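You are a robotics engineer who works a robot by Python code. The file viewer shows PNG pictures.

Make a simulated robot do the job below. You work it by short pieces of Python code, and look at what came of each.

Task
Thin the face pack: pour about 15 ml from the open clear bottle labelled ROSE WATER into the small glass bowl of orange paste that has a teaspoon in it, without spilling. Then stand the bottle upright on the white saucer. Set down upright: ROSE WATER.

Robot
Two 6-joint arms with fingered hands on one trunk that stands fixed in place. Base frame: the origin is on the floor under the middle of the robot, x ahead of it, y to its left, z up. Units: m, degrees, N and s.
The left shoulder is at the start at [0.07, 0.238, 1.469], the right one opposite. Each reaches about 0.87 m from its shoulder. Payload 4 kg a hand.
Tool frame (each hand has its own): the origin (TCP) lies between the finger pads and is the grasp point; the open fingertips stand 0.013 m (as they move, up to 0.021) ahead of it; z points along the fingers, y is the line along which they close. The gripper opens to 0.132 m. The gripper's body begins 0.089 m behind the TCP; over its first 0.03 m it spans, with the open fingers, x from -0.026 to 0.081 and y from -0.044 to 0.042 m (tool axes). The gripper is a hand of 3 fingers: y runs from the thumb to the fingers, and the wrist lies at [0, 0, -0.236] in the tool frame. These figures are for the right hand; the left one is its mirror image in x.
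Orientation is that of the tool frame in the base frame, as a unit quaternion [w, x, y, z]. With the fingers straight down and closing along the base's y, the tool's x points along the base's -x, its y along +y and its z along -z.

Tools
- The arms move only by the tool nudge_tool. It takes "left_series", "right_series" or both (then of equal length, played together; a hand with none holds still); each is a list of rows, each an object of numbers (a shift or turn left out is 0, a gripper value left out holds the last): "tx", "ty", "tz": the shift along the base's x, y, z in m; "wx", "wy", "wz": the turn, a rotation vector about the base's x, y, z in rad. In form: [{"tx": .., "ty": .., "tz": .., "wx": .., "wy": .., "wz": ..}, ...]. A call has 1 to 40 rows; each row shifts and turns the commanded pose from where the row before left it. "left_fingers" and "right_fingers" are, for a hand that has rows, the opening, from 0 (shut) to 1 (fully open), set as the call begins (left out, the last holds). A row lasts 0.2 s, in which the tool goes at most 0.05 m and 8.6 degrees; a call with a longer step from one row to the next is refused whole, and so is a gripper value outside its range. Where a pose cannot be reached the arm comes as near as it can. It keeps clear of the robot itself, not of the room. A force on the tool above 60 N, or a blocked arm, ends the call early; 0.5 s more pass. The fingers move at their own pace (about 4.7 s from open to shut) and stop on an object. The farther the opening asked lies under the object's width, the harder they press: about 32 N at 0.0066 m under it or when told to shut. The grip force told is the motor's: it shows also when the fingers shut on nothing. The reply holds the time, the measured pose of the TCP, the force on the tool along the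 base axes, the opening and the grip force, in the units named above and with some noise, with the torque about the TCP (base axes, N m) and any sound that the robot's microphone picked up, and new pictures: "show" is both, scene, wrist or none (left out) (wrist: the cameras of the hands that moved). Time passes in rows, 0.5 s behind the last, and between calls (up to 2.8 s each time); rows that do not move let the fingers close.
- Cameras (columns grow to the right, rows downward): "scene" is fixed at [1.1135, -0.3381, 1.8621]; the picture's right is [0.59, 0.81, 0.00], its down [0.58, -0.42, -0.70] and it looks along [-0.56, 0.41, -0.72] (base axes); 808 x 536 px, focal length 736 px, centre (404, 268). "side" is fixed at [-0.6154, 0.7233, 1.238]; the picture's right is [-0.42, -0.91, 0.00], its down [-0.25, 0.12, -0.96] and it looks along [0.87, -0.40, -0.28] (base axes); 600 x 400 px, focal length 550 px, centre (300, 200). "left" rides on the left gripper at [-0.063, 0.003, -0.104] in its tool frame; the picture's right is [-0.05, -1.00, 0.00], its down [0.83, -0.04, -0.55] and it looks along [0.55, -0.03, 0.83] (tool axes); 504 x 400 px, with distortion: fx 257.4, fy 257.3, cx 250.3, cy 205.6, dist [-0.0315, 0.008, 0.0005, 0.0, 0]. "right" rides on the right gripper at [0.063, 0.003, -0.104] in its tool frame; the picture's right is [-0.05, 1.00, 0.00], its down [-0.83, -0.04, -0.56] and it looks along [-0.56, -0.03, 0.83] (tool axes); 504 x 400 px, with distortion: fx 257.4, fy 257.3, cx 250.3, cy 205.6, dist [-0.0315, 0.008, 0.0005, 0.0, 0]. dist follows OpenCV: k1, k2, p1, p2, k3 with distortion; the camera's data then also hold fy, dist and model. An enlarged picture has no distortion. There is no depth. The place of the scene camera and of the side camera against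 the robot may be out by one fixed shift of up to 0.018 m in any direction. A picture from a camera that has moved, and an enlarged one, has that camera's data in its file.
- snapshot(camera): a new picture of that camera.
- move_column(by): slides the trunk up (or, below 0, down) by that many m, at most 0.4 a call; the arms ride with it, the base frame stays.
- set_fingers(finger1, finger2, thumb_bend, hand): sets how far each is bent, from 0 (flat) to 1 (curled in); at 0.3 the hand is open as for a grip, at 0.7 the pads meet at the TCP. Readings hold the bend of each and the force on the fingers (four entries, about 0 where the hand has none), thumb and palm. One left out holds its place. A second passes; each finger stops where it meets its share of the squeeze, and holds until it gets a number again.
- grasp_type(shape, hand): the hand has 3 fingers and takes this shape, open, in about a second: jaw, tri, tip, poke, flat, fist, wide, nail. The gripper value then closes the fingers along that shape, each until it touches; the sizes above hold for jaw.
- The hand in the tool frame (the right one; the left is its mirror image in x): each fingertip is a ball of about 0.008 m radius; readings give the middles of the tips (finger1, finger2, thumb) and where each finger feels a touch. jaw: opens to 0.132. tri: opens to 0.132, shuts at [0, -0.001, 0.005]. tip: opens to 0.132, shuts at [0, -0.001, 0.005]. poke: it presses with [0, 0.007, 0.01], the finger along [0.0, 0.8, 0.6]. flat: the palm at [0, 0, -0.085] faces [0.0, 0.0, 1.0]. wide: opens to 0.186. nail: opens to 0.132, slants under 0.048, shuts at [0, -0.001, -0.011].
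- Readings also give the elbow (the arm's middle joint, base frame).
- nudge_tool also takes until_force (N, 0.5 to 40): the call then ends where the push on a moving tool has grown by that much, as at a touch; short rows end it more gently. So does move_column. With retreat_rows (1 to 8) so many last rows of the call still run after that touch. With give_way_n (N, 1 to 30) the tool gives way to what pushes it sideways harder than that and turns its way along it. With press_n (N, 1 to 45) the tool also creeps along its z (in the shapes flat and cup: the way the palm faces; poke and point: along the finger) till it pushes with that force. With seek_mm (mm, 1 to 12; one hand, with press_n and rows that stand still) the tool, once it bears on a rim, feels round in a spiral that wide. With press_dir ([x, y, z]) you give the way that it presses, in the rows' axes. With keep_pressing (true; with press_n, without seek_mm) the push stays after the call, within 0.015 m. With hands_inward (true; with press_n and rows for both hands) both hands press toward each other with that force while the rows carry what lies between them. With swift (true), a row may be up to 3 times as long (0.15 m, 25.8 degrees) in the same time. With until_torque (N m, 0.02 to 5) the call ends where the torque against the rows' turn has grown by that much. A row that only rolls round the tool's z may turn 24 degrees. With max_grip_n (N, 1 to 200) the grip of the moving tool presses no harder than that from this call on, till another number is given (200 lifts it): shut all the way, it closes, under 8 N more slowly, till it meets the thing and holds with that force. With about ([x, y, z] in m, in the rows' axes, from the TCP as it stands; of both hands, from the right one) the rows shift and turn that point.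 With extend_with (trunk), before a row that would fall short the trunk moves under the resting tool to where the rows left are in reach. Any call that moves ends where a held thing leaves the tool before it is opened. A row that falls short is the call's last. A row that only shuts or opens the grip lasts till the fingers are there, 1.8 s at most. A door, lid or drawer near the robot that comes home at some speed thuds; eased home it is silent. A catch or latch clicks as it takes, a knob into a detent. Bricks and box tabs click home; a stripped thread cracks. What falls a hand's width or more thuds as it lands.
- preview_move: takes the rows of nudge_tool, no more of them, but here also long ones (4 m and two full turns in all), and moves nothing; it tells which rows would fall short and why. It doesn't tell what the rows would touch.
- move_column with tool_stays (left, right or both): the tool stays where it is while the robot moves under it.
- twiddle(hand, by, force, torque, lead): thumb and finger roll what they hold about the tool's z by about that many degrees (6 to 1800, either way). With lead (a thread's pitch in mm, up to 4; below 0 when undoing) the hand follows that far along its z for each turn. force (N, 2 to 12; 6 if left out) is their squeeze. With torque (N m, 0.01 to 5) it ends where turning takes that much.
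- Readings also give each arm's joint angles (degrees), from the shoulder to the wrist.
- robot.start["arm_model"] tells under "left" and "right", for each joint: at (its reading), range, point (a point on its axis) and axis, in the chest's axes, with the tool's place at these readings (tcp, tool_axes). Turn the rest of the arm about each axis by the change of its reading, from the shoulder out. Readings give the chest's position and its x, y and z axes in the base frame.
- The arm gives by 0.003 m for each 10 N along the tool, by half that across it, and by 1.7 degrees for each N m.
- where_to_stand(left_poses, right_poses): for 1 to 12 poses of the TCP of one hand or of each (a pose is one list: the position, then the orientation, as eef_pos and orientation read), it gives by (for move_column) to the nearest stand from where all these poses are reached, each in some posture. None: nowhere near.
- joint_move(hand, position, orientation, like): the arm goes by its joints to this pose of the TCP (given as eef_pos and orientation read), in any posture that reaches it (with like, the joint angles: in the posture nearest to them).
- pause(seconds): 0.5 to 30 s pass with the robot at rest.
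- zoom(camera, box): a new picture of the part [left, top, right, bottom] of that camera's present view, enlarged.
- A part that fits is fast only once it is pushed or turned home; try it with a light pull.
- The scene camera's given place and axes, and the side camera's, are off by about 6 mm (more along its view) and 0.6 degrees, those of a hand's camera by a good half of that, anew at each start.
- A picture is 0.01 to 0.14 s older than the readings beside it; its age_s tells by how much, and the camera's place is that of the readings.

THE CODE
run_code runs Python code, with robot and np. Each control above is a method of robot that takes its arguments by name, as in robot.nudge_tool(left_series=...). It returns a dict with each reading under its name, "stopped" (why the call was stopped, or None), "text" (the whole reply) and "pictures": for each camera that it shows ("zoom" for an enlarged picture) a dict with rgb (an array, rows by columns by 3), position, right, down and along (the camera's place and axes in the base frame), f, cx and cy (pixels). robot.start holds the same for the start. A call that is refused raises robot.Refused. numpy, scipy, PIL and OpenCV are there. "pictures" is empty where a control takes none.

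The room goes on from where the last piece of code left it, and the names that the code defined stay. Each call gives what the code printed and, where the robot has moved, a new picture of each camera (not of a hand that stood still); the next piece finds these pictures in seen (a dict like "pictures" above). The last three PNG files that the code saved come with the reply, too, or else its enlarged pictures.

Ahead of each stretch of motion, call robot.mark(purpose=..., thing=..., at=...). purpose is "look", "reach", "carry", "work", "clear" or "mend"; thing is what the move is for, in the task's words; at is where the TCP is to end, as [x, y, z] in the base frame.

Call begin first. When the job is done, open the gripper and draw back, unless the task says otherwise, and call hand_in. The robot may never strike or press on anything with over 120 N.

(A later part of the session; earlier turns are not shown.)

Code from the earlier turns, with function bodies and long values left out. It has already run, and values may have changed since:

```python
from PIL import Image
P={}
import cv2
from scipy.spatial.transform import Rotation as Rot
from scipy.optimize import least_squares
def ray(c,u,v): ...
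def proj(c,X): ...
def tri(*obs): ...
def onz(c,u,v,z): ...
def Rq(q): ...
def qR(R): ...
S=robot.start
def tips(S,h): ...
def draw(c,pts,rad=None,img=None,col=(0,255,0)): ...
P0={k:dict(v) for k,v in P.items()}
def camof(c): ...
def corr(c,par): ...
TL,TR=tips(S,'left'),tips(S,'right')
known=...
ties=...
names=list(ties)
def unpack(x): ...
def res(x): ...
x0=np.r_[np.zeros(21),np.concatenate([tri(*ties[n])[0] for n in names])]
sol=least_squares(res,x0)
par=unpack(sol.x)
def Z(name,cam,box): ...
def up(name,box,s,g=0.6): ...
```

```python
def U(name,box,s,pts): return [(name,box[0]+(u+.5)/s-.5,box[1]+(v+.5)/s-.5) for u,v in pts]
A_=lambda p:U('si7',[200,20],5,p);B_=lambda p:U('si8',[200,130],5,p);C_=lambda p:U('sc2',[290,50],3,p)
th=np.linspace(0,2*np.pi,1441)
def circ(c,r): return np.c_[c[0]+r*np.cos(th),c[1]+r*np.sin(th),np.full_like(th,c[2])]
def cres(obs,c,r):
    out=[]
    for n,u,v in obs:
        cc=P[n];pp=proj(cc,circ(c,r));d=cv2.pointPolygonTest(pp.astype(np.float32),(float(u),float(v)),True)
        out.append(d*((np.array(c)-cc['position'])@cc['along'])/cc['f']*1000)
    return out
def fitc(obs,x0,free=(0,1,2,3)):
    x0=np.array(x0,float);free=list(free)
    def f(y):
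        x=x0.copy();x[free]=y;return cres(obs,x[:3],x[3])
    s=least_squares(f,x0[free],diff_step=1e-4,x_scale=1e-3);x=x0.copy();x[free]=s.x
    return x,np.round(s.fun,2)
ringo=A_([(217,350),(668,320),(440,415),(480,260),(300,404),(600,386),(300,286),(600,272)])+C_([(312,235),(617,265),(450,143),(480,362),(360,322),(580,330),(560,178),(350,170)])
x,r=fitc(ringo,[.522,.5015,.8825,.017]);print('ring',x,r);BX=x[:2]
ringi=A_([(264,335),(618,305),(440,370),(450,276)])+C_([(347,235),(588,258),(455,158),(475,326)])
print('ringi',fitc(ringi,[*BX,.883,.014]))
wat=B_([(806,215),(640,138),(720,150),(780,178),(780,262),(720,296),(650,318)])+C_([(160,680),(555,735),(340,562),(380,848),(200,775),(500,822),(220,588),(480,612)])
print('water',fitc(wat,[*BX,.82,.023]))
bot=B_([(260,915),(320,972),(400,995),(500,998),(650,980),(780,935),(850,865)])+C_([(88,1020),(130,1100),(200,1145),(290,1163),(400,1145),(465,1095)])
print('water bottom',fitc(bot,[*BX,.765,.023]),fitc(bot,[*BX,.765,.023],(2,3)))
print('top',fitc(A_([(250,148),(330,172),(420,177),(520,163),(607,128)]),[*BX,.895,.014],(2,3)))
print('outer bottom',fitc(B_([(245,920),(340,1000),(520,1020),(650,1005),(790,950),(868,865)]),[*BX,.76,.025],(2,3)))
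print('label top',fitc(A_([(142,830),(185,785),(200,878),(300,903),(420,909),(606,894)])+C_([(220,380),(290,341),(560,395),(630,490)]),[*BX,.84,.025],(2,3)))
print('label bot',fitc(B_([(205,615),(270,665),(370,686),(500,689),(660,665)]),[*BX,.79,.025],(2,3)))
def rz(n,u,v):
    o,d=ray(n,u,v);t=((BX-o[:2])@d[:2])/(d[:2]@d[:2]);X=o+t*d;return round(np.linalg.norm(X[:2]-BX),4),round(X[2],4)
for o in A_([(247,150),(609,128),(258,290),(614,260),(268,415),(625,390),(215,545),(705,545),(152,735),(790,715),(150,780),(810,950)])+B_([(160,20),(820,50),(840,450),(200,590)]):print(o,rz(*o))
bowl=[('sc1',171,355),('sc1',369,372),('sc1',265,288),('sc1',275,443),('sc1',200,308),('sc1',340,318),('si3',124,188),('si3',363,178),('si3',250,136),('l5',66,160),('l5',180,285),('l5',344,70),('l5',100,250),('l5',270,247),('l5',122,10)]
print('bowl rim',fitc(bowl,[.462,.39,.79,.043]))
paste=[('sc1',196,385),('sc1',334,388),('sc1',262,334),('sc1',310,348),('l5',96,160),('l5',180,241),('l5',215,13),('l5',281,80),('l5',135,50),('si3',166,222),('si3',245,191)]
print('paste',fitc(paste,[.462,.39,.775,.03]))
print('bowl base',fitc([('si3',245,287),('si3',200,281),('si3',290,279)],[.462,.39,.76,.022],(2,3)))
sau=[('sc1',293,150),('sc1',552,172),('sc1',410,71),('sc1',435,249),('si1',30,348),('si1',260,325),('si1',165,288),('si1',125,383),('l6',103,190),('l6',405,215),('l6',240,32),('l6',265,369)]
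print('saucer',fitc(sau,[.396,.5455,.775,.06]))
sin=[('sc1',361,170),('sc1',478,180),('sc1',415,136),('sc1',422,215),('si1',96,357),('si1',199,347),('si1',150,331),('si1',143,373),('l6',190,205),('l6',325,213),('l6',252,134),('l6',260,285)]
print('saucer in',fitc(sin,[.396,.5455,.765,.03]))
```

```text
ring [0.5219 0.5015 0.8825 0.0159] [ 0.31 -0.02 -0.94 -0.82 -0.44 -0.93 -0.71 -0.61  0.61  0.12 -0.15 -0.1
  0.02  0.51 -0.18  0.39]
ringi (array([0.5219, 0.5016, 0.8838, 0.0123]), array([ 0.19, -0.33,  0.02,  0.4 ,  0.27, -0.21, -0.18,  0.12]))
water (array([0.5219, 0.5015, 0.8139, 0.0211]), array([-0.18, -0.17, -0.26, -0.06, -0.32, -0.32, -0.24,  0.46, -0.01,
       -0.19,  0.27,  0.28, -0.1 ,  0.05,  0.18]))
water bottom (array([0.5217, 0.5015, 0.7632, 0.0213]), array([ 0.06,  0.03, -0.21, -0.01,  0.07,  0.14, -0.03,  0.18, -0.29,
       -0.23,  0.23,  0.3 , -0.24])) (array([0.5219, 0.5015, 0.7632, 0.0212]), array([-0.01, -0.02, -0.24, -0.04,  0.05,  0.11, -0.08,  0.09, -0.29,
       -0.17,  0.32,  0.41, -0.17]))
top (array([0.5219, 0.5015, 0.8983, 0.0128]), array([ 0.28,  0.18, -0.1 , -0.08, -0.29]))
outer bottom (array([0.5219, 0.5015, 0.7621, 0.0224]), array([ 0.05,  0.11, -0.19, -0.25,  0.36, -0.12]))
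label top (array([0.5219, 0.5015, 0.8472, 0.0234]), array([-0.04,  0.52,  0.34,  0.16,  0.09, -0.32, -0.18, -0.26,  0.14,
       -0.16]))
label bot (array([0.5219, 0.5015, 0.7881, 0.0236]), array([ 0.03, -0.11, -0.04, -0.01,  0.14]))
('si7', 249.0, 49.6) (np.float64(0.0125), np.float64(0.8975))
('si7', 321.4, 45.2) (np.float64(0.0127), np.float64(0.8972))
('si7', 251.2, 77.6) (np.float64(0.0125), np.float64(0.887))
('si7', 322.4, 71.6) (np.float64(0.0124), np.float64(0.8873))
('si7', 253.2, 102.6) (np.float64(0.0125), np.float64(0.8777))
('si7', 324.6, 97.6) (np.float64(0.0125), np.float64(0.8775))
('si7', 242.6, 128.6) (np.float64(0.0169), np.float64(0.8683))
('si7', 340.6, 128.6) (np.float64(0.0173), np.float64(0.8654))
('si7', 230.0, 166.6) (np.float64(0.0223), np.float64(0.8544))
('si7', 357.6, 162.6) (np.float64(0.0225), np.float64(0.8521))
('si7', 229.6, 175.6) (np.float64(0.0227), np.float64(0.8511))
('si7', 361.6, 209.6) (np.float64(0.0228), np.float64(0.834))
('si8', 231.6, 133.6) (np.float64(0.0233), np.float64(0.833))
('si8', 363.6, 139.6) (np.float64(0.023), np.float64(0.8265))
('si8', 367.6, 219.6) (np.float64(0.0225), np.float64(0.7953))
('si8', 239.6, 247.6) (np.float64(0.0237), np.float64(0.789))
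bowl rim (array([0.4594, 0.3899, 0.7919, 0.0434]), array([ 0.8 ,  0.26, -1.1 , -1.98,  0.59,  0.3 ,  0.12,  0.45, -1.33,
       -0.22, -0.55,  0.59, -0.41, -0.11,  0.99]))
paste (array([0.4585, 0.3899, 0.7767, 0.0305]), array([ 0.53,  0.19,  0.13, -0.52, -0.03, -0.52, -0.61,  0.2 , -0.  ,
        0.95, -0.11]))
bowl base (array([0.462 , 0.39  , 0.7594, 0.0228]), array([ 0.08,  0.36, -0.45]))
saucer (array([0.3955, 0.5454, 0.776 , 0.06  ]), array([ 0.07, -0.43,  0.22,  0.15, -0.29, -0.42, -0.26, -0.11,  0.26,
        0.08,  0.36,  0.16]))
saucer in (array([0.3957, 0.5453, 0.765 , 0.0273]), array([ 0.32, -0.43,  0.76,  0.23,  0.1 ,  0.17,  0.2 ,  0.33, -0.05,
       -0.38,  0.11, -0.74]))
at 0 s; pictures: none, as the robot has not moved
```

```python
ZT=0.760
for n,(u,v) in {'tableFL':(441,112),'tableF':(358,535),'backL':(690,132)}.items(): print(n,onz('scene',u,v,ZT))
print('corner R',onz('side',386,196,ZT),'cap',onz('si2',387,115,ZT),'sprayer',onz('side',245,216,ZT),'lampR',onz('side',276,198,ZT+.01))
print('blue',tri(('sc3',274,303),('si4',397,171)),'clear',tri(('sc3',664,356),('si4',168,114)))
print('flowers',tri(('sc1',447,505),('si1',320,178)),onz('si1',305,205,ZT+.01),onz('si1',270,182,ZT+.01))
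print('honey',tri(('scene',710,350),('side',129,202)),'lampL foot',onz('sc4',610,240,.78))
LP=onz('sc4',610,240,.78)
for u,v in[(678,95),(690,45),(620,15),(775,78)]:
    o,d=ray('scene',u,v);t=((LP[:2]-o[:2])@d[:2])/(d[:2]@d[:2]);print(o+t*d)
AM=S['arm_model']['left'];JI=[0,1,3,4,5,6]
def fk(q,chest):
    R=np.eye(3);t=np.zeros(3);pts=[]
    for j in range(7):
        p=np.array(AM['point'][j]);pts.append(R@p+t)
        if j==2: continue
        a=np.array(AM['axis'][j]);a/=np.linalg.norm(a)
        Rj=Rot.from_rotvec(a*np.radians(q[j]-AM['at'][j])).as_matrix()
        t=t+R@(p-Rj@p);R=R@Rj
    return R@np.array(AM['tcp'])+t+chest,R@np.array(AM['tool_axes']).T,np.array(pts)+chest
def ik(p,R,q0,chest):
    def f(y):
        q=np.zeros(7);q[JI]=y;pp,RR,_=fk(q,chest)
        return np.r_[(pp-p)*10,Rot.from_matrix(RR@R.T).as_rotvec()]
    rg=np.array(AM['range'])[JI]
    s=least_squares(f,np.clip(np.array(q0)[JI],rg[:,0]+.01,rg[:,1]-.01),bounds=(rg[:,0],rg[:,1]))
    q=np.zeros(7);q[JI]=s.x;return q,np.linalg.norm(s.fun)
Rd=np.diag([-1.,1,-1])
def Rtool(phi,pitch): # pitch: degrees below the horizontal
    return (Rot.from_euler('z',phi,degrees=True)*Rot.from_euler('y',pitch-90,degrees=True)).as_matrix()@Rd
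# bottle's inside
def rin(h,rb=.0214,rn=.0112): return np.interp(h,[0.003,.092,.118,.138],[rb,rb,rn,rn])
hs=np.linspace(.003,.138,541);hm=(hs[1:]+hs[:-1])/2
def vol(tilt,head=0,rb=.0214,rn=.0112):
    t=np.radians(tilt);lvl=.138*np.cos(t)-rn*np.sin(t)+head;r=rin(hm,rb,rn)
    d=np.clip((lvl-hm*np.cos(t))/np.sin(t)/r,-1,1)
    return float(np.sum(r*r*(np.pi-np.arccos(d)+d*np.sqrt(1-d*d)))*(hs[1]-hs[0])*1e6)
print('V0',np.pi*2.14**2*5.08,[(t,round(vol(t),1)) for t in range(76,91)])
BOWL=np.array([.459,.390]);SAU=np.array([.3956,.5454]);CH=np.array(S['chest position'])
for dz in(-.08,-.14,-.2):
  for al in (20,30):
    for pg,pp_ in((0,0),(0,-30),(-20,-45),(-30,-60)):
        ch=CH+[0,0,dz];q=S['left_joint angles'];out=[]
        f=np.array([np.cos(np.radians(pp_)),np.sin(np.radians(pp_))])
        for p,R in[([.42,.50,.90],Rtool(pg,50)),([*BX,.82],Rtool(pg,al)),([*(BOWL-f*.08),.84],Rtool(pp_,al+45)),([*(BOWL-f*.088),.825],Rtool(pp_,al+87)),([*SAU,.825],Rtool(pg,al))]:
            q,e=ik(np.array(p),R,q,ch);out.append((np.round(q[JI]).astype(int).tolist(),round(float(e),2)))
        print(dz,al,pg,pp_,out[1:])
```

```text
tableFL [-0.1525  0.705   0.76  ]
tableF [ 0.6689 -0.1079  0.76  ]
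backL [0.2945 1.153  0.76  ]
corner R [ 0.7694 -0.2156  0.76  ] cap [0.8029 0.403  0.76  ] sprayer [0.769  0.2491 0.76  ] lampR [0.866  0.1155 0.77  ]
blue (array([0.2096, 0.5688, 0.7897]), [0.0002, 0.0002]) clear (array([0.3391, 0.6809, 0.791 ]), [0.0005, 0.0005])
flowers (array([0.5604, 0.3999, 0.7862]), [0.0004, 0.0004]) [0.5598 0.4112 0.77  ] [0.6106 0.4204 0.77  ]
honey (array([0.7879, 0.5529, 0.8354]), [0.0012, 0.0012]) lampL foot [0.4196 0.8385 0.78  ]
[0.4183 0.8377 1.0514]
[0.4138 0.8351 1.1581]
[0.3043 0.7531 1.1983]
[0.5595 0.901  1.1348]
V0 73.08716759920947 [(76, 112.2), (77, 106.9), (78, 101.2), (79, 95.1), (80, 88.9), (81, 82.4), (82, 75.9), (83, 69.4), (84, 62.9), (85, 56.4), (86, 50.0), (87, 43.7), (88, 37.5), (89, 31.6), (90, 26.0)]
-0.08 20 0 0 [([-3, 29, 50, -19, 26, 135], 0.0), ([-39, 34, 96, -47, 1, 172], 0.56), ([-40, 36, 93, -47, 7, 172], 1.26), ([-23, 37, 59, 3, 33, 124], 0.0)]
-0.08 20 0 -30 [([-3, 29, 50, -19, 26, 135], 0.0), ([-30, 48, 83, -62, 30, 172], 0.45), ([45, 29, 2, -148, 86, 172], 0.86), ([9, 32, 2, -17, 75, 127], 0.22)]
-0.08 20 -20 -45 [([20, 32, 11, 136, -60, -42], 0.02), ([-16, 48, 85, 71, -56, 31], 0.0), ([7, 23, 78, 10, -97, 40], 0.0), ([-6, 39, 31, 153, -63, -42], 0.0)]
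-0.08 20 -30 -60 [([22, 34, 11, 127, -62, -40], 0.12), ([-5, 45, 74, 72, -68, 10], 0.0), ([8, 23, 77, 8, -93, 25], 0.0), ([8, 40, 11, 138, -76, -45], 0.06)]
-0.08 30 0 0 [([-6, 32, 61, 123, -15, -4], 0.0), ([-20, 35, 105, 30, -68, 99], 0.0), ([14, 19, 68, 15, -110, 82], 0.0), ([-28, 42, 70, -5, 19, 137], 0.0)]
-0.08 30 0 -30 [([-6, 32, 61, 123, -15, -4], 0.0), ([-17, 44, 95, 50, -64, 61], 0.0), ([13, 18, 69, 2, -105, 52], 0.0), ([-28, 42, 70, -5, 19, 137], 0.0)]
-0.08 30 -20 -45 [([6, 35, 39, 123, -44, -19], 0.0), ([-11, 44, 88, 56, -68, 40], 0.0), ([12, 18, 70, -4, -101, 38], 0.0), ([-17, 44, 51, 148, -46, -30], 0.0)]
-0.08 30 -30 -60 [([25, 35, 11, 116, -61, -33], 0.02), ([-3, 42, 79, 57, -74, 19], 0.0), ([11, 18, 72, -7, -95, 25], 0.0), ([-5, 43, 35, 136, -62, -32], 0.0)]
-0.14 20 0 0 [([-13, 35, 71, -18, 14, 143], 0.0), ([-32, 50, 118, 31, -55, 116], 0.0), ([5, 26, 91, 27, -113, 91], 0.0), ([-36, 47, 77, 27, 26, 112], 0.0)]
-0.14 20 0 -30 [([-13, 35, 71, -18, 14, 143], 0.0), ([-66, 115, 106, 5, -3, 172], 0.09), ([-66, 133, 105, 93, -19, 102], 0.43), ([-36, 47, 77, 27, 26, 112], 0.0)]
-0.14 20 -20 -45 [([-2, 39, 51, 140, -44, -24], 0.0), ([-22, 61, 95, 79, -53, 40], 0.0), ([6, 28, 89, 15, -107, 42], 0.0), ([-25, 49, 59, -13, 49, 141], 0.0)]
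-0.14 20 -30 -60 [([10, 39, 34, 131, -62, -27], 0.0), ([-10, 54, 85, 79, -68, 18], 0.0), ([7, 28, 88, 12, -103, 27], 0.0), ([-14, 48, 45, 152, -64, -35], 0.0)]
-0.14 30 0 0 [([-13, 37, 74, -46, 10, 172], 0.09), ([-22, 45, 115, 37, -72, 109], 0.0), ([8, 25, 85, 27, -115, 89], 0.11), ([-40, 55, 85, 38, 13, 107], 0.0)]
-0.14 30 0 -30 [([-13, 37, 74, -46, 10, 172], 0.09), ([-66, 121, 106, 49, -6, 134], 0.07), ([-66, 137, 105, 99, -22, 99], 0.54), ([-40, 55, 85, 38, 13, 107], 0.0)]
-0.14 30 -20 -45 [([-5, 42, 62, 121, -36, -3], 0.0), ([-15, 55, 97, 63, -68, 48], 0.0), ([11, 21, 82, -1, -112, 38], 0.0), ([-31, 55, 69, 163, -36, -30], 0.0)]
-0.14 30 -30 -60 [([3, 42, 50, 119, -52, -11], 0.0), ([-6, 50, 89, 64, -76, 27], 0.0), ([10, 21, 84, -4, -106, 23], 0.0), ([-23, 54, 59, 149, -51, -26], 0.0)]
-0.2 20 0 0 [([-20, 44, 85, -1, 5, 135], 0.0), ([-51, 99, 127, 24, -37, 170], 0.0), ([-66, 147, 101, 139, -30, 100], 0.04), ([-50, 63, 91, 65, 30, 88], 0.0)]
-0.2 20 0 -30 [([-20, 44, 85, -1, 5, 135], 0.0), ([-57, 103, 99, -6, 19, 172], 0.33), ([-66, 119, 93, -3, 24, 172], 0.78), ([-50, 63, 91, 65, 30, 88], 0.0)]
-0.2 20 -20 -45 [([-12, 47, 69, 144, -34, -16], 0.0), ([-39, 90, 103, 103, -33, 44], 0.03), ([-66, 146, 99, 114, -31, 76], 0.04), ([-41, 62, 75, 11, 42, 132], 0.0)]
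-0.2 20 -30 -60 [([-3, 47, 57, 136, -51, -16], 0.0), ([-16, 68, 93, 90, -63, 25], 0.0), ([8, 32, 96, 18, -112, 29], 0.0), ([-26, 58, 59, 164, -60, -32], 0.05)]
-0.2 30 0 0 [([-20, 49, 90, 48, -10, 91], 0.0), ([-25, 62, 123, 46, -70, 121], 0.0), ([3, 36, 99, 45, -115, 99], 0.23), ([-63, 83, 97, 94, 33, 77], 0.0)]
-0.2 30 0 -30 [([-20, 49, 90, 48, -10, 91], 0.0), ([-31, 80, 113, 70, -51, 84], 0.0), ([4, 34, 100, 26, -115, 63], 0.22), ([-46, 67, 107, -22, -32, 172], 0.41)]
-0.2 30 -20 -45 [([-13, 52, 76, 122, -30, 9], 0.0), ([-21, 71, 105, 75, -62, 57], 0.0), ([6, 28, 99, 10, -115, 42], 0.15), ([-34, 65, 70, 164, -46, -22], 0.2)]
-0.2 30 -30 -60 [([-6, 50, 66, 122, -45, 0], 0.0), ([-9, 62, 97, 73, -75, 34], 0.0), ([10, 24, 94, -1, -115, 23], 0.02), ([-34, 66, 69, 164, -49, -27], 0.06)]
at 0 s; pictures: none, as the robot has not moved
```

```python
def az(a): return np.array([np.cos(np.radians(a)),np.sin(np.radians(a)),0.])
UP=np.array([0,0,1.]);HG=.064
def ss(t): t=np.clip(t,0,1);return t*t*(3-2*t)
def fullpath(dz,al,pg,pp_,pl):
    out=[];p0=np.array(S['left_eef_pos'])+[0,0,dz];G=np.array([*BX,ZT+HG]);pre=G-Rtool(pg,al)[:,2]*.11
    for t in np.linspace(0,1,9)[1:]:
        out.append(((1-t)**2*p0+2*t*(1-t)*pre+t*t*G,Rtool(pg*min(1,t/.75),90+(al-90)*min(1,t/.75))))
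    G1=G+[0,0,.04];E=np.r_[BOWL,.826]-az(pp_)*.08
    for t in np.linspace(0,1,9): out.append((G1+(E-G1)*t,Rtool(pg+(pp_-pg)*t,al+88*t)))
    F=np.r_[SAU,ZT+HG+.04]
    for t in np.linspace(0,1,9)[1:]: out.append((E+(F-E)*t,Rtool(pp_+(pl-pp_)*t,al+88*(1-t))))
    out.append((F-[0,0,.04],Rtool(pl,al)))
    return out
def check(path,q,ch):
    Q=[];E=[]
    for p,R in path:
        q,e=ik(p,R,q,ch);Q.append(q);E.append(e)
    return np.array(Q),np.array(E)
for dz in(-.10,-.14):
  for al in (25,32):
    for pg,pp_,pl in((-15,-45,-15),(-20,-55,-30),(-25,-55,-40),(-20,-50,-50)):
        Q,E=check(fullpath(dz,al,pg,pp_,pl),S['left_joint angles'],CH+[0,0,dz])
        print(dz,al,pg,pp_,pl,'err',E.max().round(3),'min',Q[:,JI].min(0).round(),'max',Q[:,JI].max(0).round(),'step',np.abs(np.diff(Q,axis=0)).max().round())
```

```text
-0.1 25 -15 -45 -15 err 0.081 min [ -44.   20.   50.    2. -103.  -37.] max [ 10.  90. 104. 164. -15. 107.] step 54.0
-0.1 25 -20 -55 -30 err 0.069 min [ -43.   20.   34.   -0. -100.  -35.] max [ 10.  90. 104. 151. -17. 104.] step 44.0
-0.1 25 -25 -55 -40 err 0.064 min [ -40.   20.   11.   -0. -100.  -42.] max [ 12.  90. 103. 137. -19. 103.] step 41.0
-0.1 25 -20 -50 -50 err 0.145 min [ -43.   20.   11.    1. -102.  -44.] max [ 17.  90. 104. 142. -17. 104.] step 44.0
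-0.1 32 -15 -45 -15 err 0.043 min [ -39.   16.   58.   -8. -105.  -27.] max [ 14.  90. 104. 164. -20. 105.] step 39.0
-0.1 32 -20 -55 -30 err 0.042 min [ -38.   16.   48.  -11. -102.  -26.] max [ 13.  90. 104. 148. -23. 104.] step 37.0
-0.1 32 -25 -55 -40 err 0.038 min [ -38.   16.   29.  -11. -102.  -32.] max [ 13.  90. 103. 135. -26. 103.] step 34.0
-0.1 32 -20 -50 -50 err 0.062 min [ -38.   16.   11.   -9. -104.  -42.] max [ 17.  90. 104. 128. -23. 104.] step 37.0
-0.14 25 -15 -45 -15 err 0.205 min [ -48.   22.   64.    4. -110.  -31.] max [ 10.  90. 104. 164.  -4. 106.] step 77.0
-0.14 25 -20 -55 -30 err 0.132 min [ -43.   22.   52.    2. -107.  -32.] max [ 10.  90. 104. 163.  -8. 104.] step 46.0
-0.14 25 -25 -55 -40 err 0.126 min [ -43.   22.   35.    2. -107.  -32.] max [ 10.  90. 103. 147. -13. 102.] step 42.0
-0.14 25 -20 -50 -50 err 0.132 min [ -43.   22.   11.    3. -109.  -42.] max [ 17.  90. 104. 147.  -8. 104.] step 46.0
-0.14 32 -15 -45 -15 err 0.18 min [ -51.   18.   69.   -6. -113.  -27.] max [ 13.  90. 104. 164.  -8. 105.] step 61.0
-0.14 32 -20 -55 -30 err 0.103 min [ -42.   18.   61.   -9. -109.  -27.] max [ 12.  90. 104. 163. -11. 104.] step 39.0
-0.14 32 -25 -55 -40 err 0.096 min [ -40.   18.   49.   -9. -109.  -25.] max [ 12.  90. 103. 146. -16. 102.] step 31.0
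-0.14 32 -20 -50 -50 err 0.103 min [ -42.   18.   30.   -8. -111.  -32.] max [ 13.  90. 104. 132. -11. 104.] step 39.0
at 0 s; pictures: none, as the robot has not moved
```

```python
for dz,al,pg,pp_,pl in((-.10,30,-22,-55,-35),(-.12,28,-25,-60,-40)):
    path=fullpath(dz,al,pg,pp_,pl)
    Q,E=check(path,S['left_joint angles'],CH+[0,0,dz])
    for (p,R),q,e in zip(path,Q,E):
        pts=fk(q,CH+[0,0,dz])[2];print(p.round(3),q[JI].round(),e.round(3),'elbow',pts[3].round(2),'wrist',pts[5].round(2))
    print()
```

```text
[0.396 0.513 0.957] [-32.  90. 103.  79. -51. 103.] 0.031 elbow [0.1  0.56 1.35] wrist [0.36 0.51 1.19]
[0.411 0.517 0.934] [-38.  90. 101.  78. -35.  99.] 0.049 elbow [0.09 0.56 1.35] wrist [0.34 0.53 1.16]
[0.426 0.52  0.912] [-39.  81.  98.  77. -23.  87.] 0.0 elbow [0.06 0.55 1.31] wrist [0.31 0.54 1.12]
[0.443 0.52  0.891] [-30.  66.  90.  91. -23.  55.] 0.0 elbow [0.03 0.53 1.24] wrist [0.3  0.56 1.07]
[0.461 0.519 0.872] [-22.  55.  78. 116. -27.  17.] 0.0 elbow [0.03 0.5  1.19] wrist [0.29 0.58 1.02]
[0.48  0.515 0.855] [-11.  46.  62. 132. -39. -11.] 0.0 elbow [0.06 0.47 1.14] wrist [0.29 0.59 0.97]
[0.5   0.509 0.839] [ -4.  41.  55. 126. -41. -12.] 0.0 elbow [0.08 0.45 1.13] wrist [0.31 0.59 0.96]
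[0.522 0.501 0.824] [  3.  38.  47. 122. -43. -13.] 0.0 elbow [0.11 0.43 1.12] wrist [0.33 0.58 0.94]
[0.522 0.501 0.864] [ -4.  43.  61. 121. -39.  -3.] 0.0 elbow [0.08 0.46 1.13] wrist [0.33 0.58 0.98]
[0.508 0.496 0.859] [ -5.  46.  67. 101. -42.  16.] 0.0 elbow [0.08 0.47 1.14] wrist [0.35 0.57 1.01]
[0.495 0.49  0.854] [ -4.  46.  71.  83. -50.  29.] 0.0 elbow [0.09 0.47 1.15] wrist [0.37 0.56 1.04]
[0.481 0.484 0.85 ] [ -1.  45.  75.  68. -61.  37.] 0.0 elbow [0.1  0.46 1.14] wrist [0.39 0.54 1.06]
[0.467 0.479 0.845] [  3.  42.  76.  54. -72.  40.] 0.0 elbow [0.11 0.45 1.13] wrist [0.42 0.52 1.07]
[0.454 0.473 0.84 ] [  7.  37.  78.  40. -83.  40.] 0.0 elbow [0.13 0.43 1.12] wrist [0.44 0.49 1.08]
[0.44  0.467 0.836] [ 10.  30.  78.  25. -93.  37.] 0.0 elbow [0.15 0.4  1.1 ] wrist [0.46 0.45 1.07]
[0.427 0.461 0.831] [ 11.  24.  77.   9. -99.  33.] 0.0 elbow [0.16 0.37 1.09] wrist [0.47 0.41 1.06]
[0.413 0.456 0.826] [  12.   17.   75.   -8. -102.   29.] 0.0 elbow [0.16 0.33 1.08] wrist [0.48 0.36 1.03]
[0.411 0.467 0.831] [  8.  26.  80.  11. -99.  32.] 0.0 elbow [0.14 0.38 1.09] wrist [0.45 0.41 1.06]
[0.409 0.478 0.836] [  3.  35.  84.  30. -91.  36.] 0.0 elbow [0.11 0.42 1.11] wrist [0.42 0.46 1.07]
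[0.407 0.489 0.84 ] [ -4.  44.  84.  49. -79.  38.] 0.0 elbow [0.09 0.46 1.14] wrist [0.39 0.5  1.08]
[0.404 0.5   0.845] [-11.  52.  83.  67. -65.  34.] 0.0 elbow [0.06 0.49 1.17] wrist [0.36 0.55 1.07]
[0.402 0.512 0.85 ] [-17.  57.  79.  88. -53.  24.] 0.0 elbow [0.05 0.51 1.2 ] wrist [0.32 0.58 1.06]
[0.4   0.523 0.854] [-21.  59.  73. 111. -47.   6.] 0.0 elbow [0.04 0.51 1.2 ] wrist [0.29 0.62 1.04]
[0.398 0.534 0.859] [-21.  57.  64. 130. -50. -12.] 0.0 elbow [0.04 0.51 1.2 ] wrist [0.26 0.64 1.01]
[0.396 0.545 0.864] [-17.  52.  53. 142. -59. -26.] 0.0 elbow [0.04 0.49 1.17] wrist [0.23 0.66 0.98]
[0.396 0.545 0.824] [ -5.  46.  36. 134. -66. -31.] 0.0 elbow [0.08 0.47 1.14] wrist [0.23 0.66 0.94]

[0.396 0.514 0.941] [-31.  90. 103.  80. -52. 102.] 0.047 elbow [0.1  0.56 1.34] wrist [0.37 0.52 1.17]
[0.411 0.519 0.921] [-37.  90. 101.  80. -38.  96.] 0.085 elbow [0.09 0.56 1.33] wrist [0.35 0.53 1.14]
[0.426 0.522 0.902] [-45.  90.  97.  91. -16.  80.] 0.043 elbow [0.09 0.56 1.33] wrist [0.31 0.55 1.1 ]
[0.443 0.523 0.884] [-34.  70.  90. 105. -20.  45.] 0.0 elbow [0.04 0.54 1.24] wrist [0.29 0.57 1.06]
[0.461 0.521 0.868] [-23.  57.  78. 125. -28.   9.] 0.0 elbow [0.03 0.51 1.18] wrist [0.29 0.59 1.01]
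[0.48  0.517 0.852] [-11.  47.  61. 135. -43. -14.] 0.0 elbow [0.06 0.47 1.13] wrist [0.29 0.61 0.96]
[0.5   0.511 0.837] [ -5.  43.  55. 129. -45. -14.] 0.0 elbow [0.08 0.46 1.12] wrist [0.31 0.6  0.95]
[0.522 0.501 0.824] [  2.  40.  49. 124. -47. -14.] 0.0 elbow [0.11 0.44 1.1 ] wrist [0.33 0.59 0.93]
[0.522 0.501 0.864] [ -5.  45.  61. 125. -42.  -6.] 0.0 elbow [0.08 0.46 1.12] wrist [0.33 0.59 0.97]
[0.509 0.496 0.859] [ -5.  48.  67. 106. -45.  11.] 0.0 elbow [0.08 0.48 1.13] wrist [0.35 0.59 1.01]
[0.496 0.491 0.854] [ -4.  49.  72.  89. -52.  24.] 0.0 elbow [0.09 0.48 1.14] wrist [0.37 0.58 1.04]
[0.483 0.486 0.85 ] [ -1.  48.  75.  74. -62.  32.] 0.0 elbow [0.1  0.48 1.13] wrist [0.39 0.56 1.06]
[0.47  0.48  0.845] [  3.  44.  78.  59. -73.  36.] 0.0 elbow [0.11 0.46 1.12] wrist [0.42 0.53 1.07]
[0.458 0.475 0.84 ] [  6.  39.  80.  45. -84.  36.] 0.0 elbow [0.13 0.44 1.11] wrist [0.44 0.5  1.07]
[0.445 0.47  0.836] [  9.  33.  81.  29. -93.  34.] 0.0 elbow [0.14 0.41 1.09] wrist [0.46 0.46 1.07]
[0.432 0.465 0.831] [  10.   26.   81.   13. -100.   29.] 0.0 elbow [0.15 0.38 1.07] wrist [0.47 0.41 1.06]
[0.419 0.459 0.826] [  11.   19.   80.   -5. -103.   24.] 0.0 elbow [0.16 0.34 1.06] wrist [0.47 0.37 1.04]
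[0.416 0.47  0.831] [  7.  28.  85.  15. -99.  29.] 0.0 elbow [0.13 0.39 1.07] wrist [0.45 0.42 1.06]
[0.413 0.481 0.836] [  2.  38.  86.  35. -91.  33.] 0.0 elbow [0.11 0.44 1.1 ] wrist [0.42 0.47 1.07]
[0.41  0.492 0.84 ] [ -4.  48.  86.  54. -79.  33.] 0.0 elbow [0.08 0.48 1.13] wrist [0.39 0.51 1.07]
[0.407 0.502 0.845] [-11.  56.  83.  73. -66.  29.] 0.0 elbow [0.06 0.5  1.17] wrist [0.36 0.56 1.07]
[0.404 0.513 0.85 ] [-17.  60.  78.  95. -55.  17.] 0.0 elbow [0.05 0.52 1.19] wrist [0.33 0.6  1.06]
[0.401 0.524 0.854] [-20.  61.  71. 116. -52.  -0.] 0.0 elbow [0.04 0.52 1.19] wrist [0.29 0.63 1.04]
[0.399 0.535 0.859] [-19.  58.  62. 132. -57. -16.] 0.0 elbow [0.04 0.51 1.18] wrist [0.26 0.66 1.01]
[0.396 0.545 0.864] [-14.  54.  49. 141. -66. -27.] 0.0 elbow [0.05 0.5  1.16] wrist [0.24 0.68 0.97]
[0.396 0.545 0.824] [ -0.  47.  31. 131. -74. -33.] 0.0 elbow [0.1  0.47 1.13] wrist [0.24 0.68 0.93]
at 0 s; pictures: none, as the robot has not moved
```

```python
AL,PG,PP,PL,DZ=28,-20,-55,-28,-.10
RG=Rtool(PG,AL);G=np.array([*BX,ZT+.061])-RG[:,2]*.007
PRE=G-RG[:,2]*.075
ch=CH+[0,0,DZ];q0=np.array(S['left_joint angles'])
qpre,e=ik(PRE,RG,[-11,46,0,62,132,-39,-11],ch);print(qpre,e,G,PRE)
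N=16;path1=[]
for t in ss(np.linspace(0,1,N+1))[1:]:
    p,R,pts=fk(q0+(qpre-q0)*t,ch);path1.append((p,R))
    print(p.round(3),R[:,2].round(2),R[:,1].round(2),pts[5].round(2))
print()
p0=np.array(S['left_eef_pos'])+[0,0,DZ];path1=[]
for t in ss(np.linspace(0,1,N+1))[1:]:
    c=np.array([.395,.50,.895])
    path1.append(((1-t)**2*p0+2*t*(1-t)*c+t*t*PRE,Rtool(PG*t,90+(AL-90)*t)))
Q,E=check(path1,q0,ch)
for (p,R),q,e in zip(path1,Q,E): print(p.round(3),q[JI].round(),e.round(3))
```

```text
[-18.0926  48.0938   0.      64.5432 144.9547 -36.7622 -19.3489] 8.882748437635361e-10 [0.5161 0.5036 0.8243] [0.4538 0.5262 0.8595]
[0.382 0.502 0.985] [ 0.01 -0.02 -1.  ] [ 0.01  1.   -0.02] [0.38 0.51 1.22]
[0.383 0.497 0.979] [ 0.02 -0.06 -1.  ] [ 0.04  1.   -0.06] [0.38 0.51 1.22]
[0.386 0.489 0.972] [ 0.04 -0.14 -0.99] [ 0.09  0.99 -0.13] [0.38 0.52 1.21]
[0.391 0.48  0.963] [ 0.07 -0.23 -0.97] [ 0.15  0.97 -0.22] [0.37 0.53 1.19]
[0.398 0.47  0.955] [ 0.12 -0.32 -0.94] [ 0.21  0.93 -0.29] [0.37 0.55 1.18]
[0.408 0.462 0.947] [ 0.2  -0.41 -0.89] [ 0.29  0.89 -0.35] [0.36 0.56 1.16]
[0.42  0.457 0.94 ] [ 0.28 -0.49 -0.83] [ 0.36  0.85 -0.38] [0.35 0.57 1.14]
[0.432 0.457 0.933] [ 0.38 -0.53 -0.76] [ 0.42  0.83 -0.37] [0.34 0.58 1.11]
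[0.443 0.462 0.925] [ 0.48 -0.55 -0.68] [ 0.46  0.82 -0.34] [0.33 0.59 1.09]
[0.452 0.471 0.916] [ 0.58 -0.54 -0.62] [ 0.48  0.83 -0.28] [0.32 0.6  1.06]
[0.457 0.483 0.905] [ 0.66 -0.5  -0.56] [ 0.47  0.86 -0.21] [0.3  0.6  1.04]
[0.46  0.496 0.893] [ 0.73 -0.45 -0.52] [ 0.44  0.89 -0.15] [0.29 0.6  1.02]
[0.459 0.508 0.88 ] [ 0.78 -0.39 -0.49] [ 0.41  0.91 -0.09] [0.28 0.6  1.  ]
[0.457 0.518 0.87 ] [ 0.81 -0.35 -0.48] [ 0.37  0.93 -0.04] [0.27 0.6  0.98]
[0.455 0.524 0.862] [ 0.82 -0.31 -0.47] [ 0.35  0.94 -0.01] [0.26 0.6  0.97]
[0.454 0.526 0.859] [ 0.83 -0.3  -0.47] [0.34 0.94 0.  ] [0.26 0.6  0.97]

[0.383 0.506 0.98 ] [-19.  80. 104.  76. -74. 104.] 0.0
[0.384 0.505 0.975] [-28.  90. 105.  81. -61. 106.] 0.0
[0.385 0.505 0.966] [-30.  90. 105.  80. -57. 106.] 0.024
[0.388 0.505 0.956] [-32.  90. 105.  78. -53. 106.] 0.052
[0.391 0.505 0.944] [-35.  90. 105.  76. -46. 106.] 0.079
[0.395 0.505 0.932] [-39.  90. 104.  73. -38. 106.] 0.099
[0.4   0.506 0.92 ] [-43.  90. 103.  70. -28. 106.] 0.102
[0.407 0.508 0.908] [-49.  90. 101.  65. -13. 108.] 0.065
[0.414 0.51  0.897] [-46.  80.  98.  76. -10.  86.] 0.0
[0.421 0.513 0.887] [-39.  69.  93. 101. -12.  49.] 0.0
[0.429 0.516 0.879] [-34.  62.  87. 122. -16.  21.] 0.0
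[0.437 0.519 0.872] [-29.  57.  81. 134. -21.   2.] 0.0
[0.443 0.522 0.866] [-25.  53.  75. 140. -27.  -8.] 0.0
[0.449 0.524 0.863] [-22.  50.  70. 143. -32. -15.] 0.0
[0.453 0.526 0.86 ] [-19.  49.  66. 145. -35. -18.] 0.0
[0.454 0.526 0.859] [-18.  48.  65. 145. -37. -19.] 0.0
at 0 s; pictures: none, as the robot has not moved
```

```python
PRE=G-RG[:,2]*.09+[0,0,.0]
qpre,e=ik(PRE,RG,qpre,ch)
def slerp(Ra,Rb,t): return Rot.from_rotvec(Rot.from_matrix(Rb@Ra.T).as_rotvec()*t).as_matrix()@Ra
path1=[]
for t in ss(np.linspace(0,1,N+1))[1:]:
    p,R,pts=fk(q0+(qpre-q0)*t,ch)
    p2=p0+(PRE-p0)*t;R2=Rtool(PG*t,90+(AL-90)*t)
    path1.append((p*.7+p2*.3,slerp(R2,R,.7)))
Q,E=check(path1,q0,ch)
for (p,R),q,e in zip(path1,Q,E):
    T=p+np.array([[.012,.074,.01],[-.012,.074,.01],[0,-.075,.01],[.012,.05,.012],[-.012,.05,.012],[0,-.05,.012]])@R.T
    print(p.round(3),q[JI].round(),e.round(3),(np.linalg.norm(T[:,:2]-BX,axis=1).min()-.031).round(3),T[:,2].min().round(3))
def rows(path,p,R):
    out=[]
    for p2,R2 in path:
        d=p2-p;w=Rot.from_matrix(R2@R.T).as_rotvec()
        out.append(dict(zip(('tx','ty','tz','wx','wy','wz'),map(float,np.r_[d,w]))));p,R=p2,R2
    return out
def pose(r): return np.array(r['left_eef_pos']),Rq(r['left_orientation'])
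def rep(r):
    print('t',r['time_s'],'stopped',r['stopped'])
    print('\n'.join(l for l in r['text'].split('\n') if not l.startswith('right_')))
print(robot.where_to_stand(left_poses=[list(G)+qR(RG),[.413,.456,.826]+qR(Rtool(PP,AL+87)),[.39,.548,.828]+qR(Rtool(PL,AL))])['text'])
```

```text
[0.382 0.503 0.983] [-20.  82. 104.  78. -72. 104.] 0.0 0.106 0.971
[0.383 0.499 0.978] [-22.  84. 104.  81. -68. 102.] 0.0 0.102 0.964
[0.385 0.493 0.971] [-26.  87. 103.  87. -61.  97.] 0.0 0.096 0.953
[0.389 0.486 0.963] [-31.  90. 101.  94. -53.  90.] 0.005 0.087 0.94
[0.395 0.479 0.955] [-33.  90.  99. 101. -47.  81.] 0.01 0.075 0.927
[0.402 0.473 0.947] [-37.  90.  97. 111. -40.  68.] 0.008 0.063 0.915
[0.411 0.47  0.939] [-36.  85.  95. 116. -37.  56.] 0.0 0.049 0.905
[0.421 0.47  0.932] [-33.  78.  92. 120. -37.  44.] 0.0 0.036 0.897
[0.43  0.475 0.924] [-31.  72.  88. 125. -36.  32.] 0.0 0.027 0.89
[0.437 0.483 0.915] [-29.  66.  84. 130. -35.  19.] 0.0 0.021 0.884
[0.442 0.493 0.905] [-27.  61.  80. 136. -35.   8.] 0.0 0.022 0.877
[0.444 0.504 0.894] [-25.  58.  76. 141. -35.  -2.] 0.0 0.028 0.871
[0.445 0.515 0.884] [-24.  55.  72. 145. -35. -11.] 0.0 0.037 0.864
[0.443 0.523 0.875] [-23.  52.  70. 148. -36. -17.] 0.0 0.046 0.857
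[0.442 0.529 0.869] [-22.  51.  68. 150. -36. -20.] 0.0 0.052 0.852
[0.441 0.531 0.867] [-22.  50.  67. 150. -36. -22.] 0.0 0.055 0.85
by: None
at 0 s; pictures: scene, side
```

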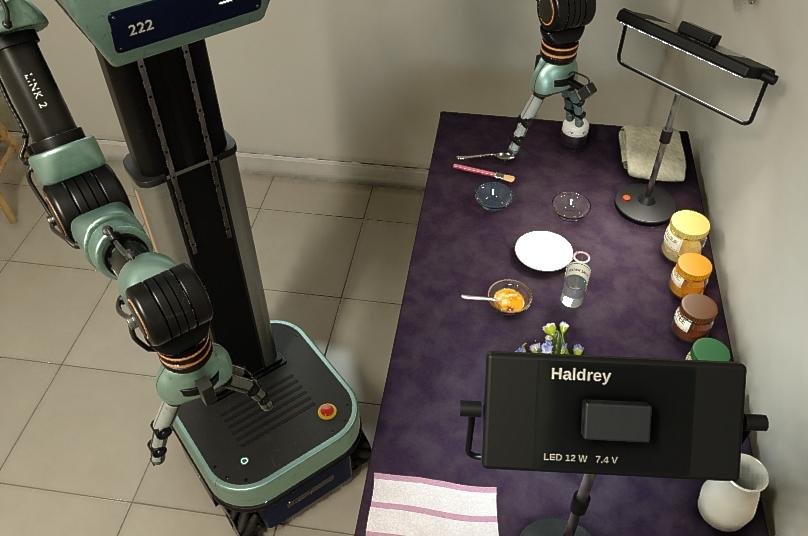

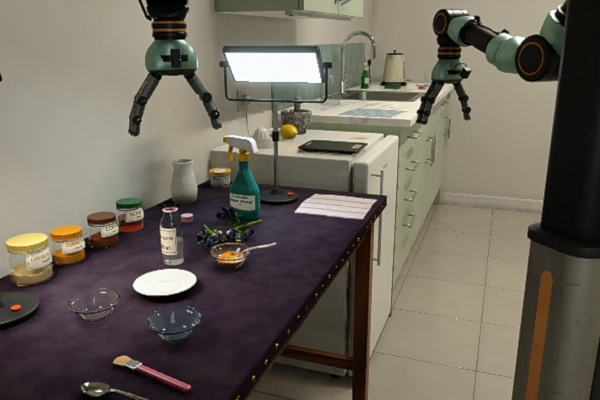

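```python
def wts(*ps): return robot.where_to_stand(left_poses=[[float(a) for a in list(p)+qR(R)] for p,R in ps])['text']
print('pre',wts((PRE,RG)));print('G',wts((G,RG)))
print('pour',wts(([.413,.456,.826],Rtool(PP,AL+87))))
print('place',wts(([.39,.548,.828],Rtool(PL,AL))))
for ph in(-30,-55,-80):
    for pt in(100,108,115):
        print(ph,pt,wts((np.r_[BOWL,.826]-az(ph)*.08,Rtool(ph,pt))))
```

```text
pre by: -0.8
G by: -0.2
pour by: -0.1
place by: -0.2
-30 100 by: -0.1
-30 108 by: -0.1
-30 115 by: -0.1
-55 100 by: -0.1
-55 108 by: -0.2
-55 115 by: -0.1
-80 100 by: -0.2
-80 108 by: -0.2
-80 115 by: -0.2
at 0 s; pictures: scene, side
```

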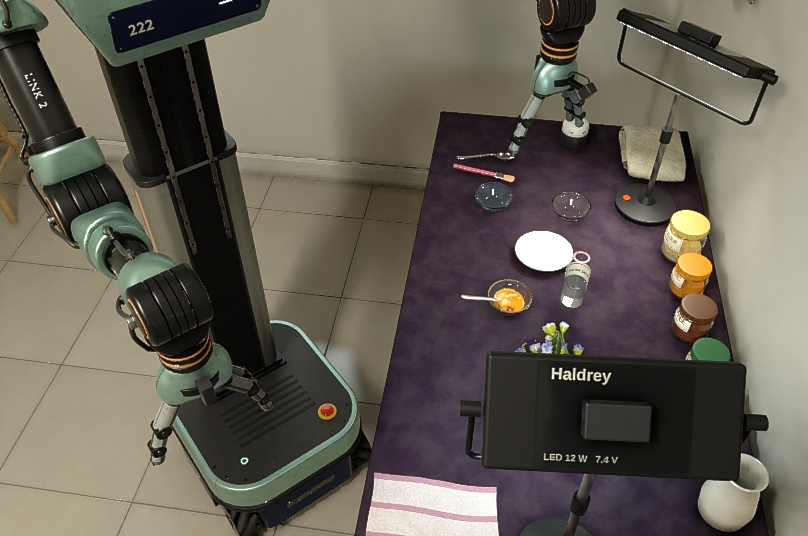

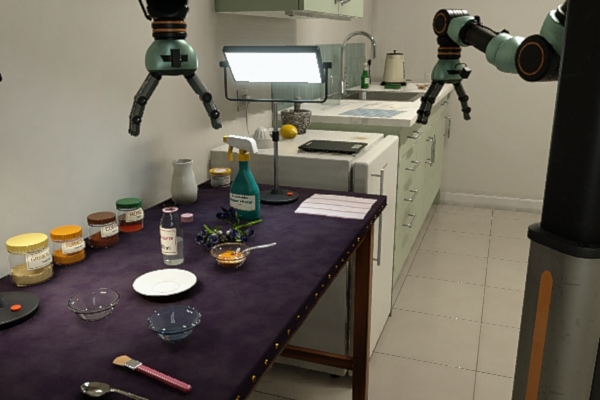

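```python
def whole(dz,al,pg,pp_,pl,back=.09):
    ch=CH+[0,0,dz];RG=Rtool(pg,al);G=np.array([*BX,ZT+.061])-RG[:,2]*.007;PRE=G-RG[:,2]*back
    qp,e=ik(PRE,RG,qpre,ch);p0=np.array(S['left_eef_pos'])+[0,0,dz];out=[]
    for t in np.linspace(0,1,11)[1:]:
        p,R,_=fk(q0+(qp-q0)*t,ch);out.append((p,R))
    out.append((G,RG))
    G1=G+[0,0,.04];E=np.r_[BOWL,.826]-az(pp_)*.08
    for t in np.linspace(0,1,9): out.append((G1+(E-G1)*t,Rtool(pg+(pp_-pg)*t,al+89*t)))
    F=np.r_[SAU,ZT+.068+.03]-az(pl)*.006
    for t in np.linspace(0,1,9)[1:]: out.append((E+(F-E)*t,Rtool(pp_+(pl-pp_)*t,al+89*(1-t))))
    out.append((F-[0,0,.03],Rtool(pl,al)))
    out.append((F-[0,0,.03]-Rtool(pl,al)[:,2]*.08,Rtool(pl,al)))
    return out,p0,ch
for prm in((-.10,28,-20,-55,-28),(-.12,30,-25,-55,-38),(-.14,30,-28,-60,-45)):
    path,pp0,c_=whole(*prm);Q,E=check(path,q0,c_)
    print(prm,Q[[9,10,19,27,28,29]][:,JI].round(),E.round(2))
    print(robot.preview_move(left_series=rows(path,pp0,pose(S)[1]))['text'])
```

```text
(-0.1, 28, -20, -55, -28) [[ -22.   50.   67.  150.  -36.  -22.]
 [   0.   38.   49.  127.  -42.  -17.]
 [  12.   18.   75.   -6. -101.   29.]
 [ -22.   52.   57.  152.  -52.  -29.]
 [ -14.   47.   46.  145.  -57.  -31.]
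 [ -31.   56.   53.  164.  -59.  -37.]] [0. 0. 0. 0. 0. 0. 0. 0. 0. 0. 0. 0. 0. 0. 0. 0. 0. 0. 0. 0. 0. 0. 0. 0.
 0. 0. 0. 0. 0. 0.]
every row is in reach
left fingertips at the last pose, as now bent (base frame): [[0.369, 0.64, 0.976], [0.359, 0.646, 0.955], [0.293, 0.512, 0.965]]
(-0.12, 30, -25, -55, -38) [[ -22.   55.   67.  146.  -40.  -17.]
 [   0.   41.   52.  122.  -45.  -11.]
 [  12.   17.   78.   -8. -105.   28.]
 [ -17.   54.   52.  143.  -62.  -26.]
 [  -8.   49.   41.  135.  -67.  -29.]
 [ -21.   58.   44.  150.  -71.  -33.]] [0. 0. 0. 0. 0. 0. 0. 0. 0. 0. 0. 0. 0. 0. 0. 0. 0. 0. 0. 0. 0. 0. 0. 0.
 0. 0. 0. 0. 0. 0.]
every row is in reach
left fingertips at the last pose, as now bent (base frame): [[0.388, 0.642, 0.998], [0.378, 0.649, 0.978], [0.291, 0.528, 0.988]]
(-0.14, 30, -28, -60, -45) [[ -22.   58.   68.  148.  -43.  -16.]
 [  -0.   43.   54.  121.  -48.   -9.]
 [  11.   18.   82.   -9. -107.   23.]
 [ -12.   56.   49.  137.  -71.  -26.]
 [  -3.   51.   37.  129.  -76.  -30.]
 [ -10.   58.   35.  139.  -82.  -32.]] [0. 0. 0. 0. 0. 0. 0. 0. 0. 0. 0. 0. 0. 0. 0. 0. 0. 0. 0. 0. 0. 0. 0. 0.
 0. 0. 0. 0. 0. 0.]
every row is in reach
left fingertips at the last pose, as now bent (base frame): [[0.399, 0.642, 1.018], [0.391, 0.651, 0.997], [0.289, 0.542, 1.008]]
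at 0 s; pictures: scene, side
```

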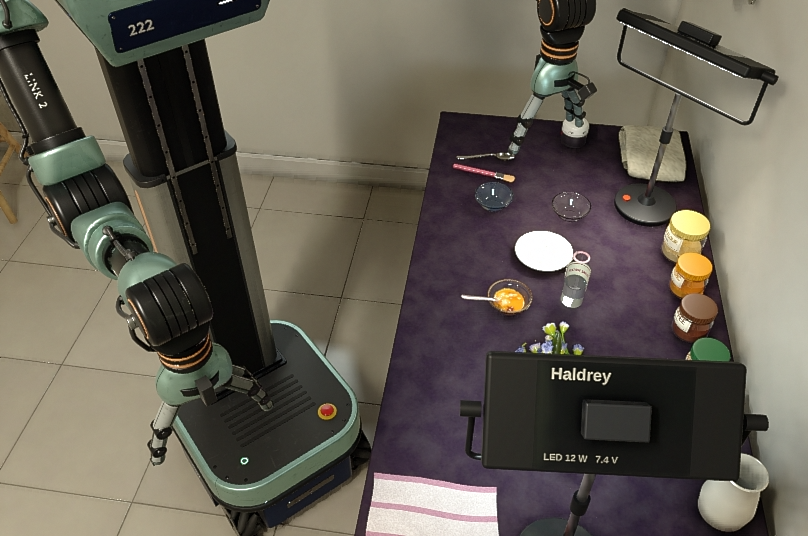

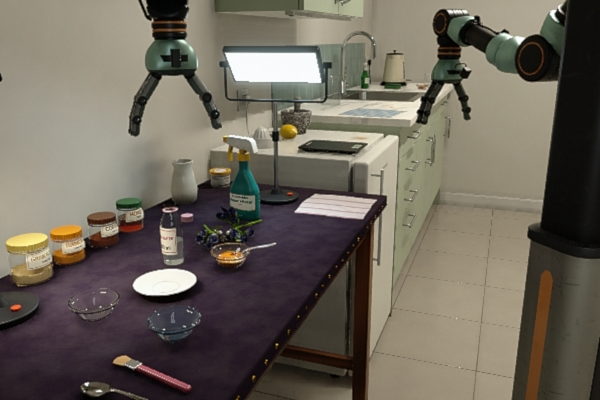

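```python
BOXSC=[443,245,578,335];BOXSI=[180,212,280,279]
Z('b0_sc','scene',BOXSC);Z('b0_si','side',BOXSI)
AL,PG,PP,PL,DZ=28,-24,-55,-36,-.12
RG=Rtool(PG,AL);G=np.array([*BX,ZT+.061])-RG[:,2]*.007;PRE=G-RG[:,2]*.09
ch=CH+[0,0,DZ];qpre,e=ik(PRE,RG,qpre,ch)
p0=np.array(S['left_eef_pos'])+[0,0,DZ];N=18;path1=[]
for t in ss(np.linspace(0,1,N+1))[1:]:
    p,R,pts=fk(q0+(qpre-q0)*t,ch)
    p2=p0+(PRE-p0)*t;R2=Rtool(PG*t,90+(AL-90)*t)
    path1.append((p*.75+p2*.25+np.array([-.008,-.003,0])*np.sin(np.pi*t)**2,slerp(R2,R,.75)))
Q,E=check(path1,q0,ch);cl=[]
for (p,R) in path1:
    T=p+np.array([[.012,.068,.01],[-.012,.068,.01],[0,-.068,.01],[.012,.05,.012],[-.012,.05,.012],[0,-.05,.012]])@R.T
    cl.append(np.linalg.norm(T[:,:2]-BX,axis=1).min()-.031)
pv=robot.preview_move(left_series=rows(path1,p0,pose(S)[1]))['text'];print(pv,min(cl),E.max())
if 'every row is in reach' in pv and min(cl)>.02:
    robot.mark(purpose='reach',thing='ROSE WATER bottle',at=G.tolist())
    r=robot.move_column(by=DZ);print(r['left_eef_pos'],r['stopped'])
    r=robot.nudge_tool(left_series=rows(path1,*pose(r)),left_fingers=0.65);rep(r);print(PRE,qR(RG))
```

```text
left hand would fall short: row 4, 5, 6, 7, 8, 9, 10, 11, 12, 13, 14, 15, 16, 17 (row 4: the arm can't take that pose from this posture; short by 0.007 m and 4.0 degrees; another posture of the arm reaches the last pose; with extend_with the robot looks for a place from which the rows are in reach)
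left fingertips at the last pose, as now bent (base frame): [[0.481, 0.598, 0.997], [0.47, 0.602, 0.976], [0.414, 0.464, 0.986]] 0.02358096933665238 0.0285767886199139
at 0 s; pictures: scene, side, 044_zoom.png, 045_zoom.png
```

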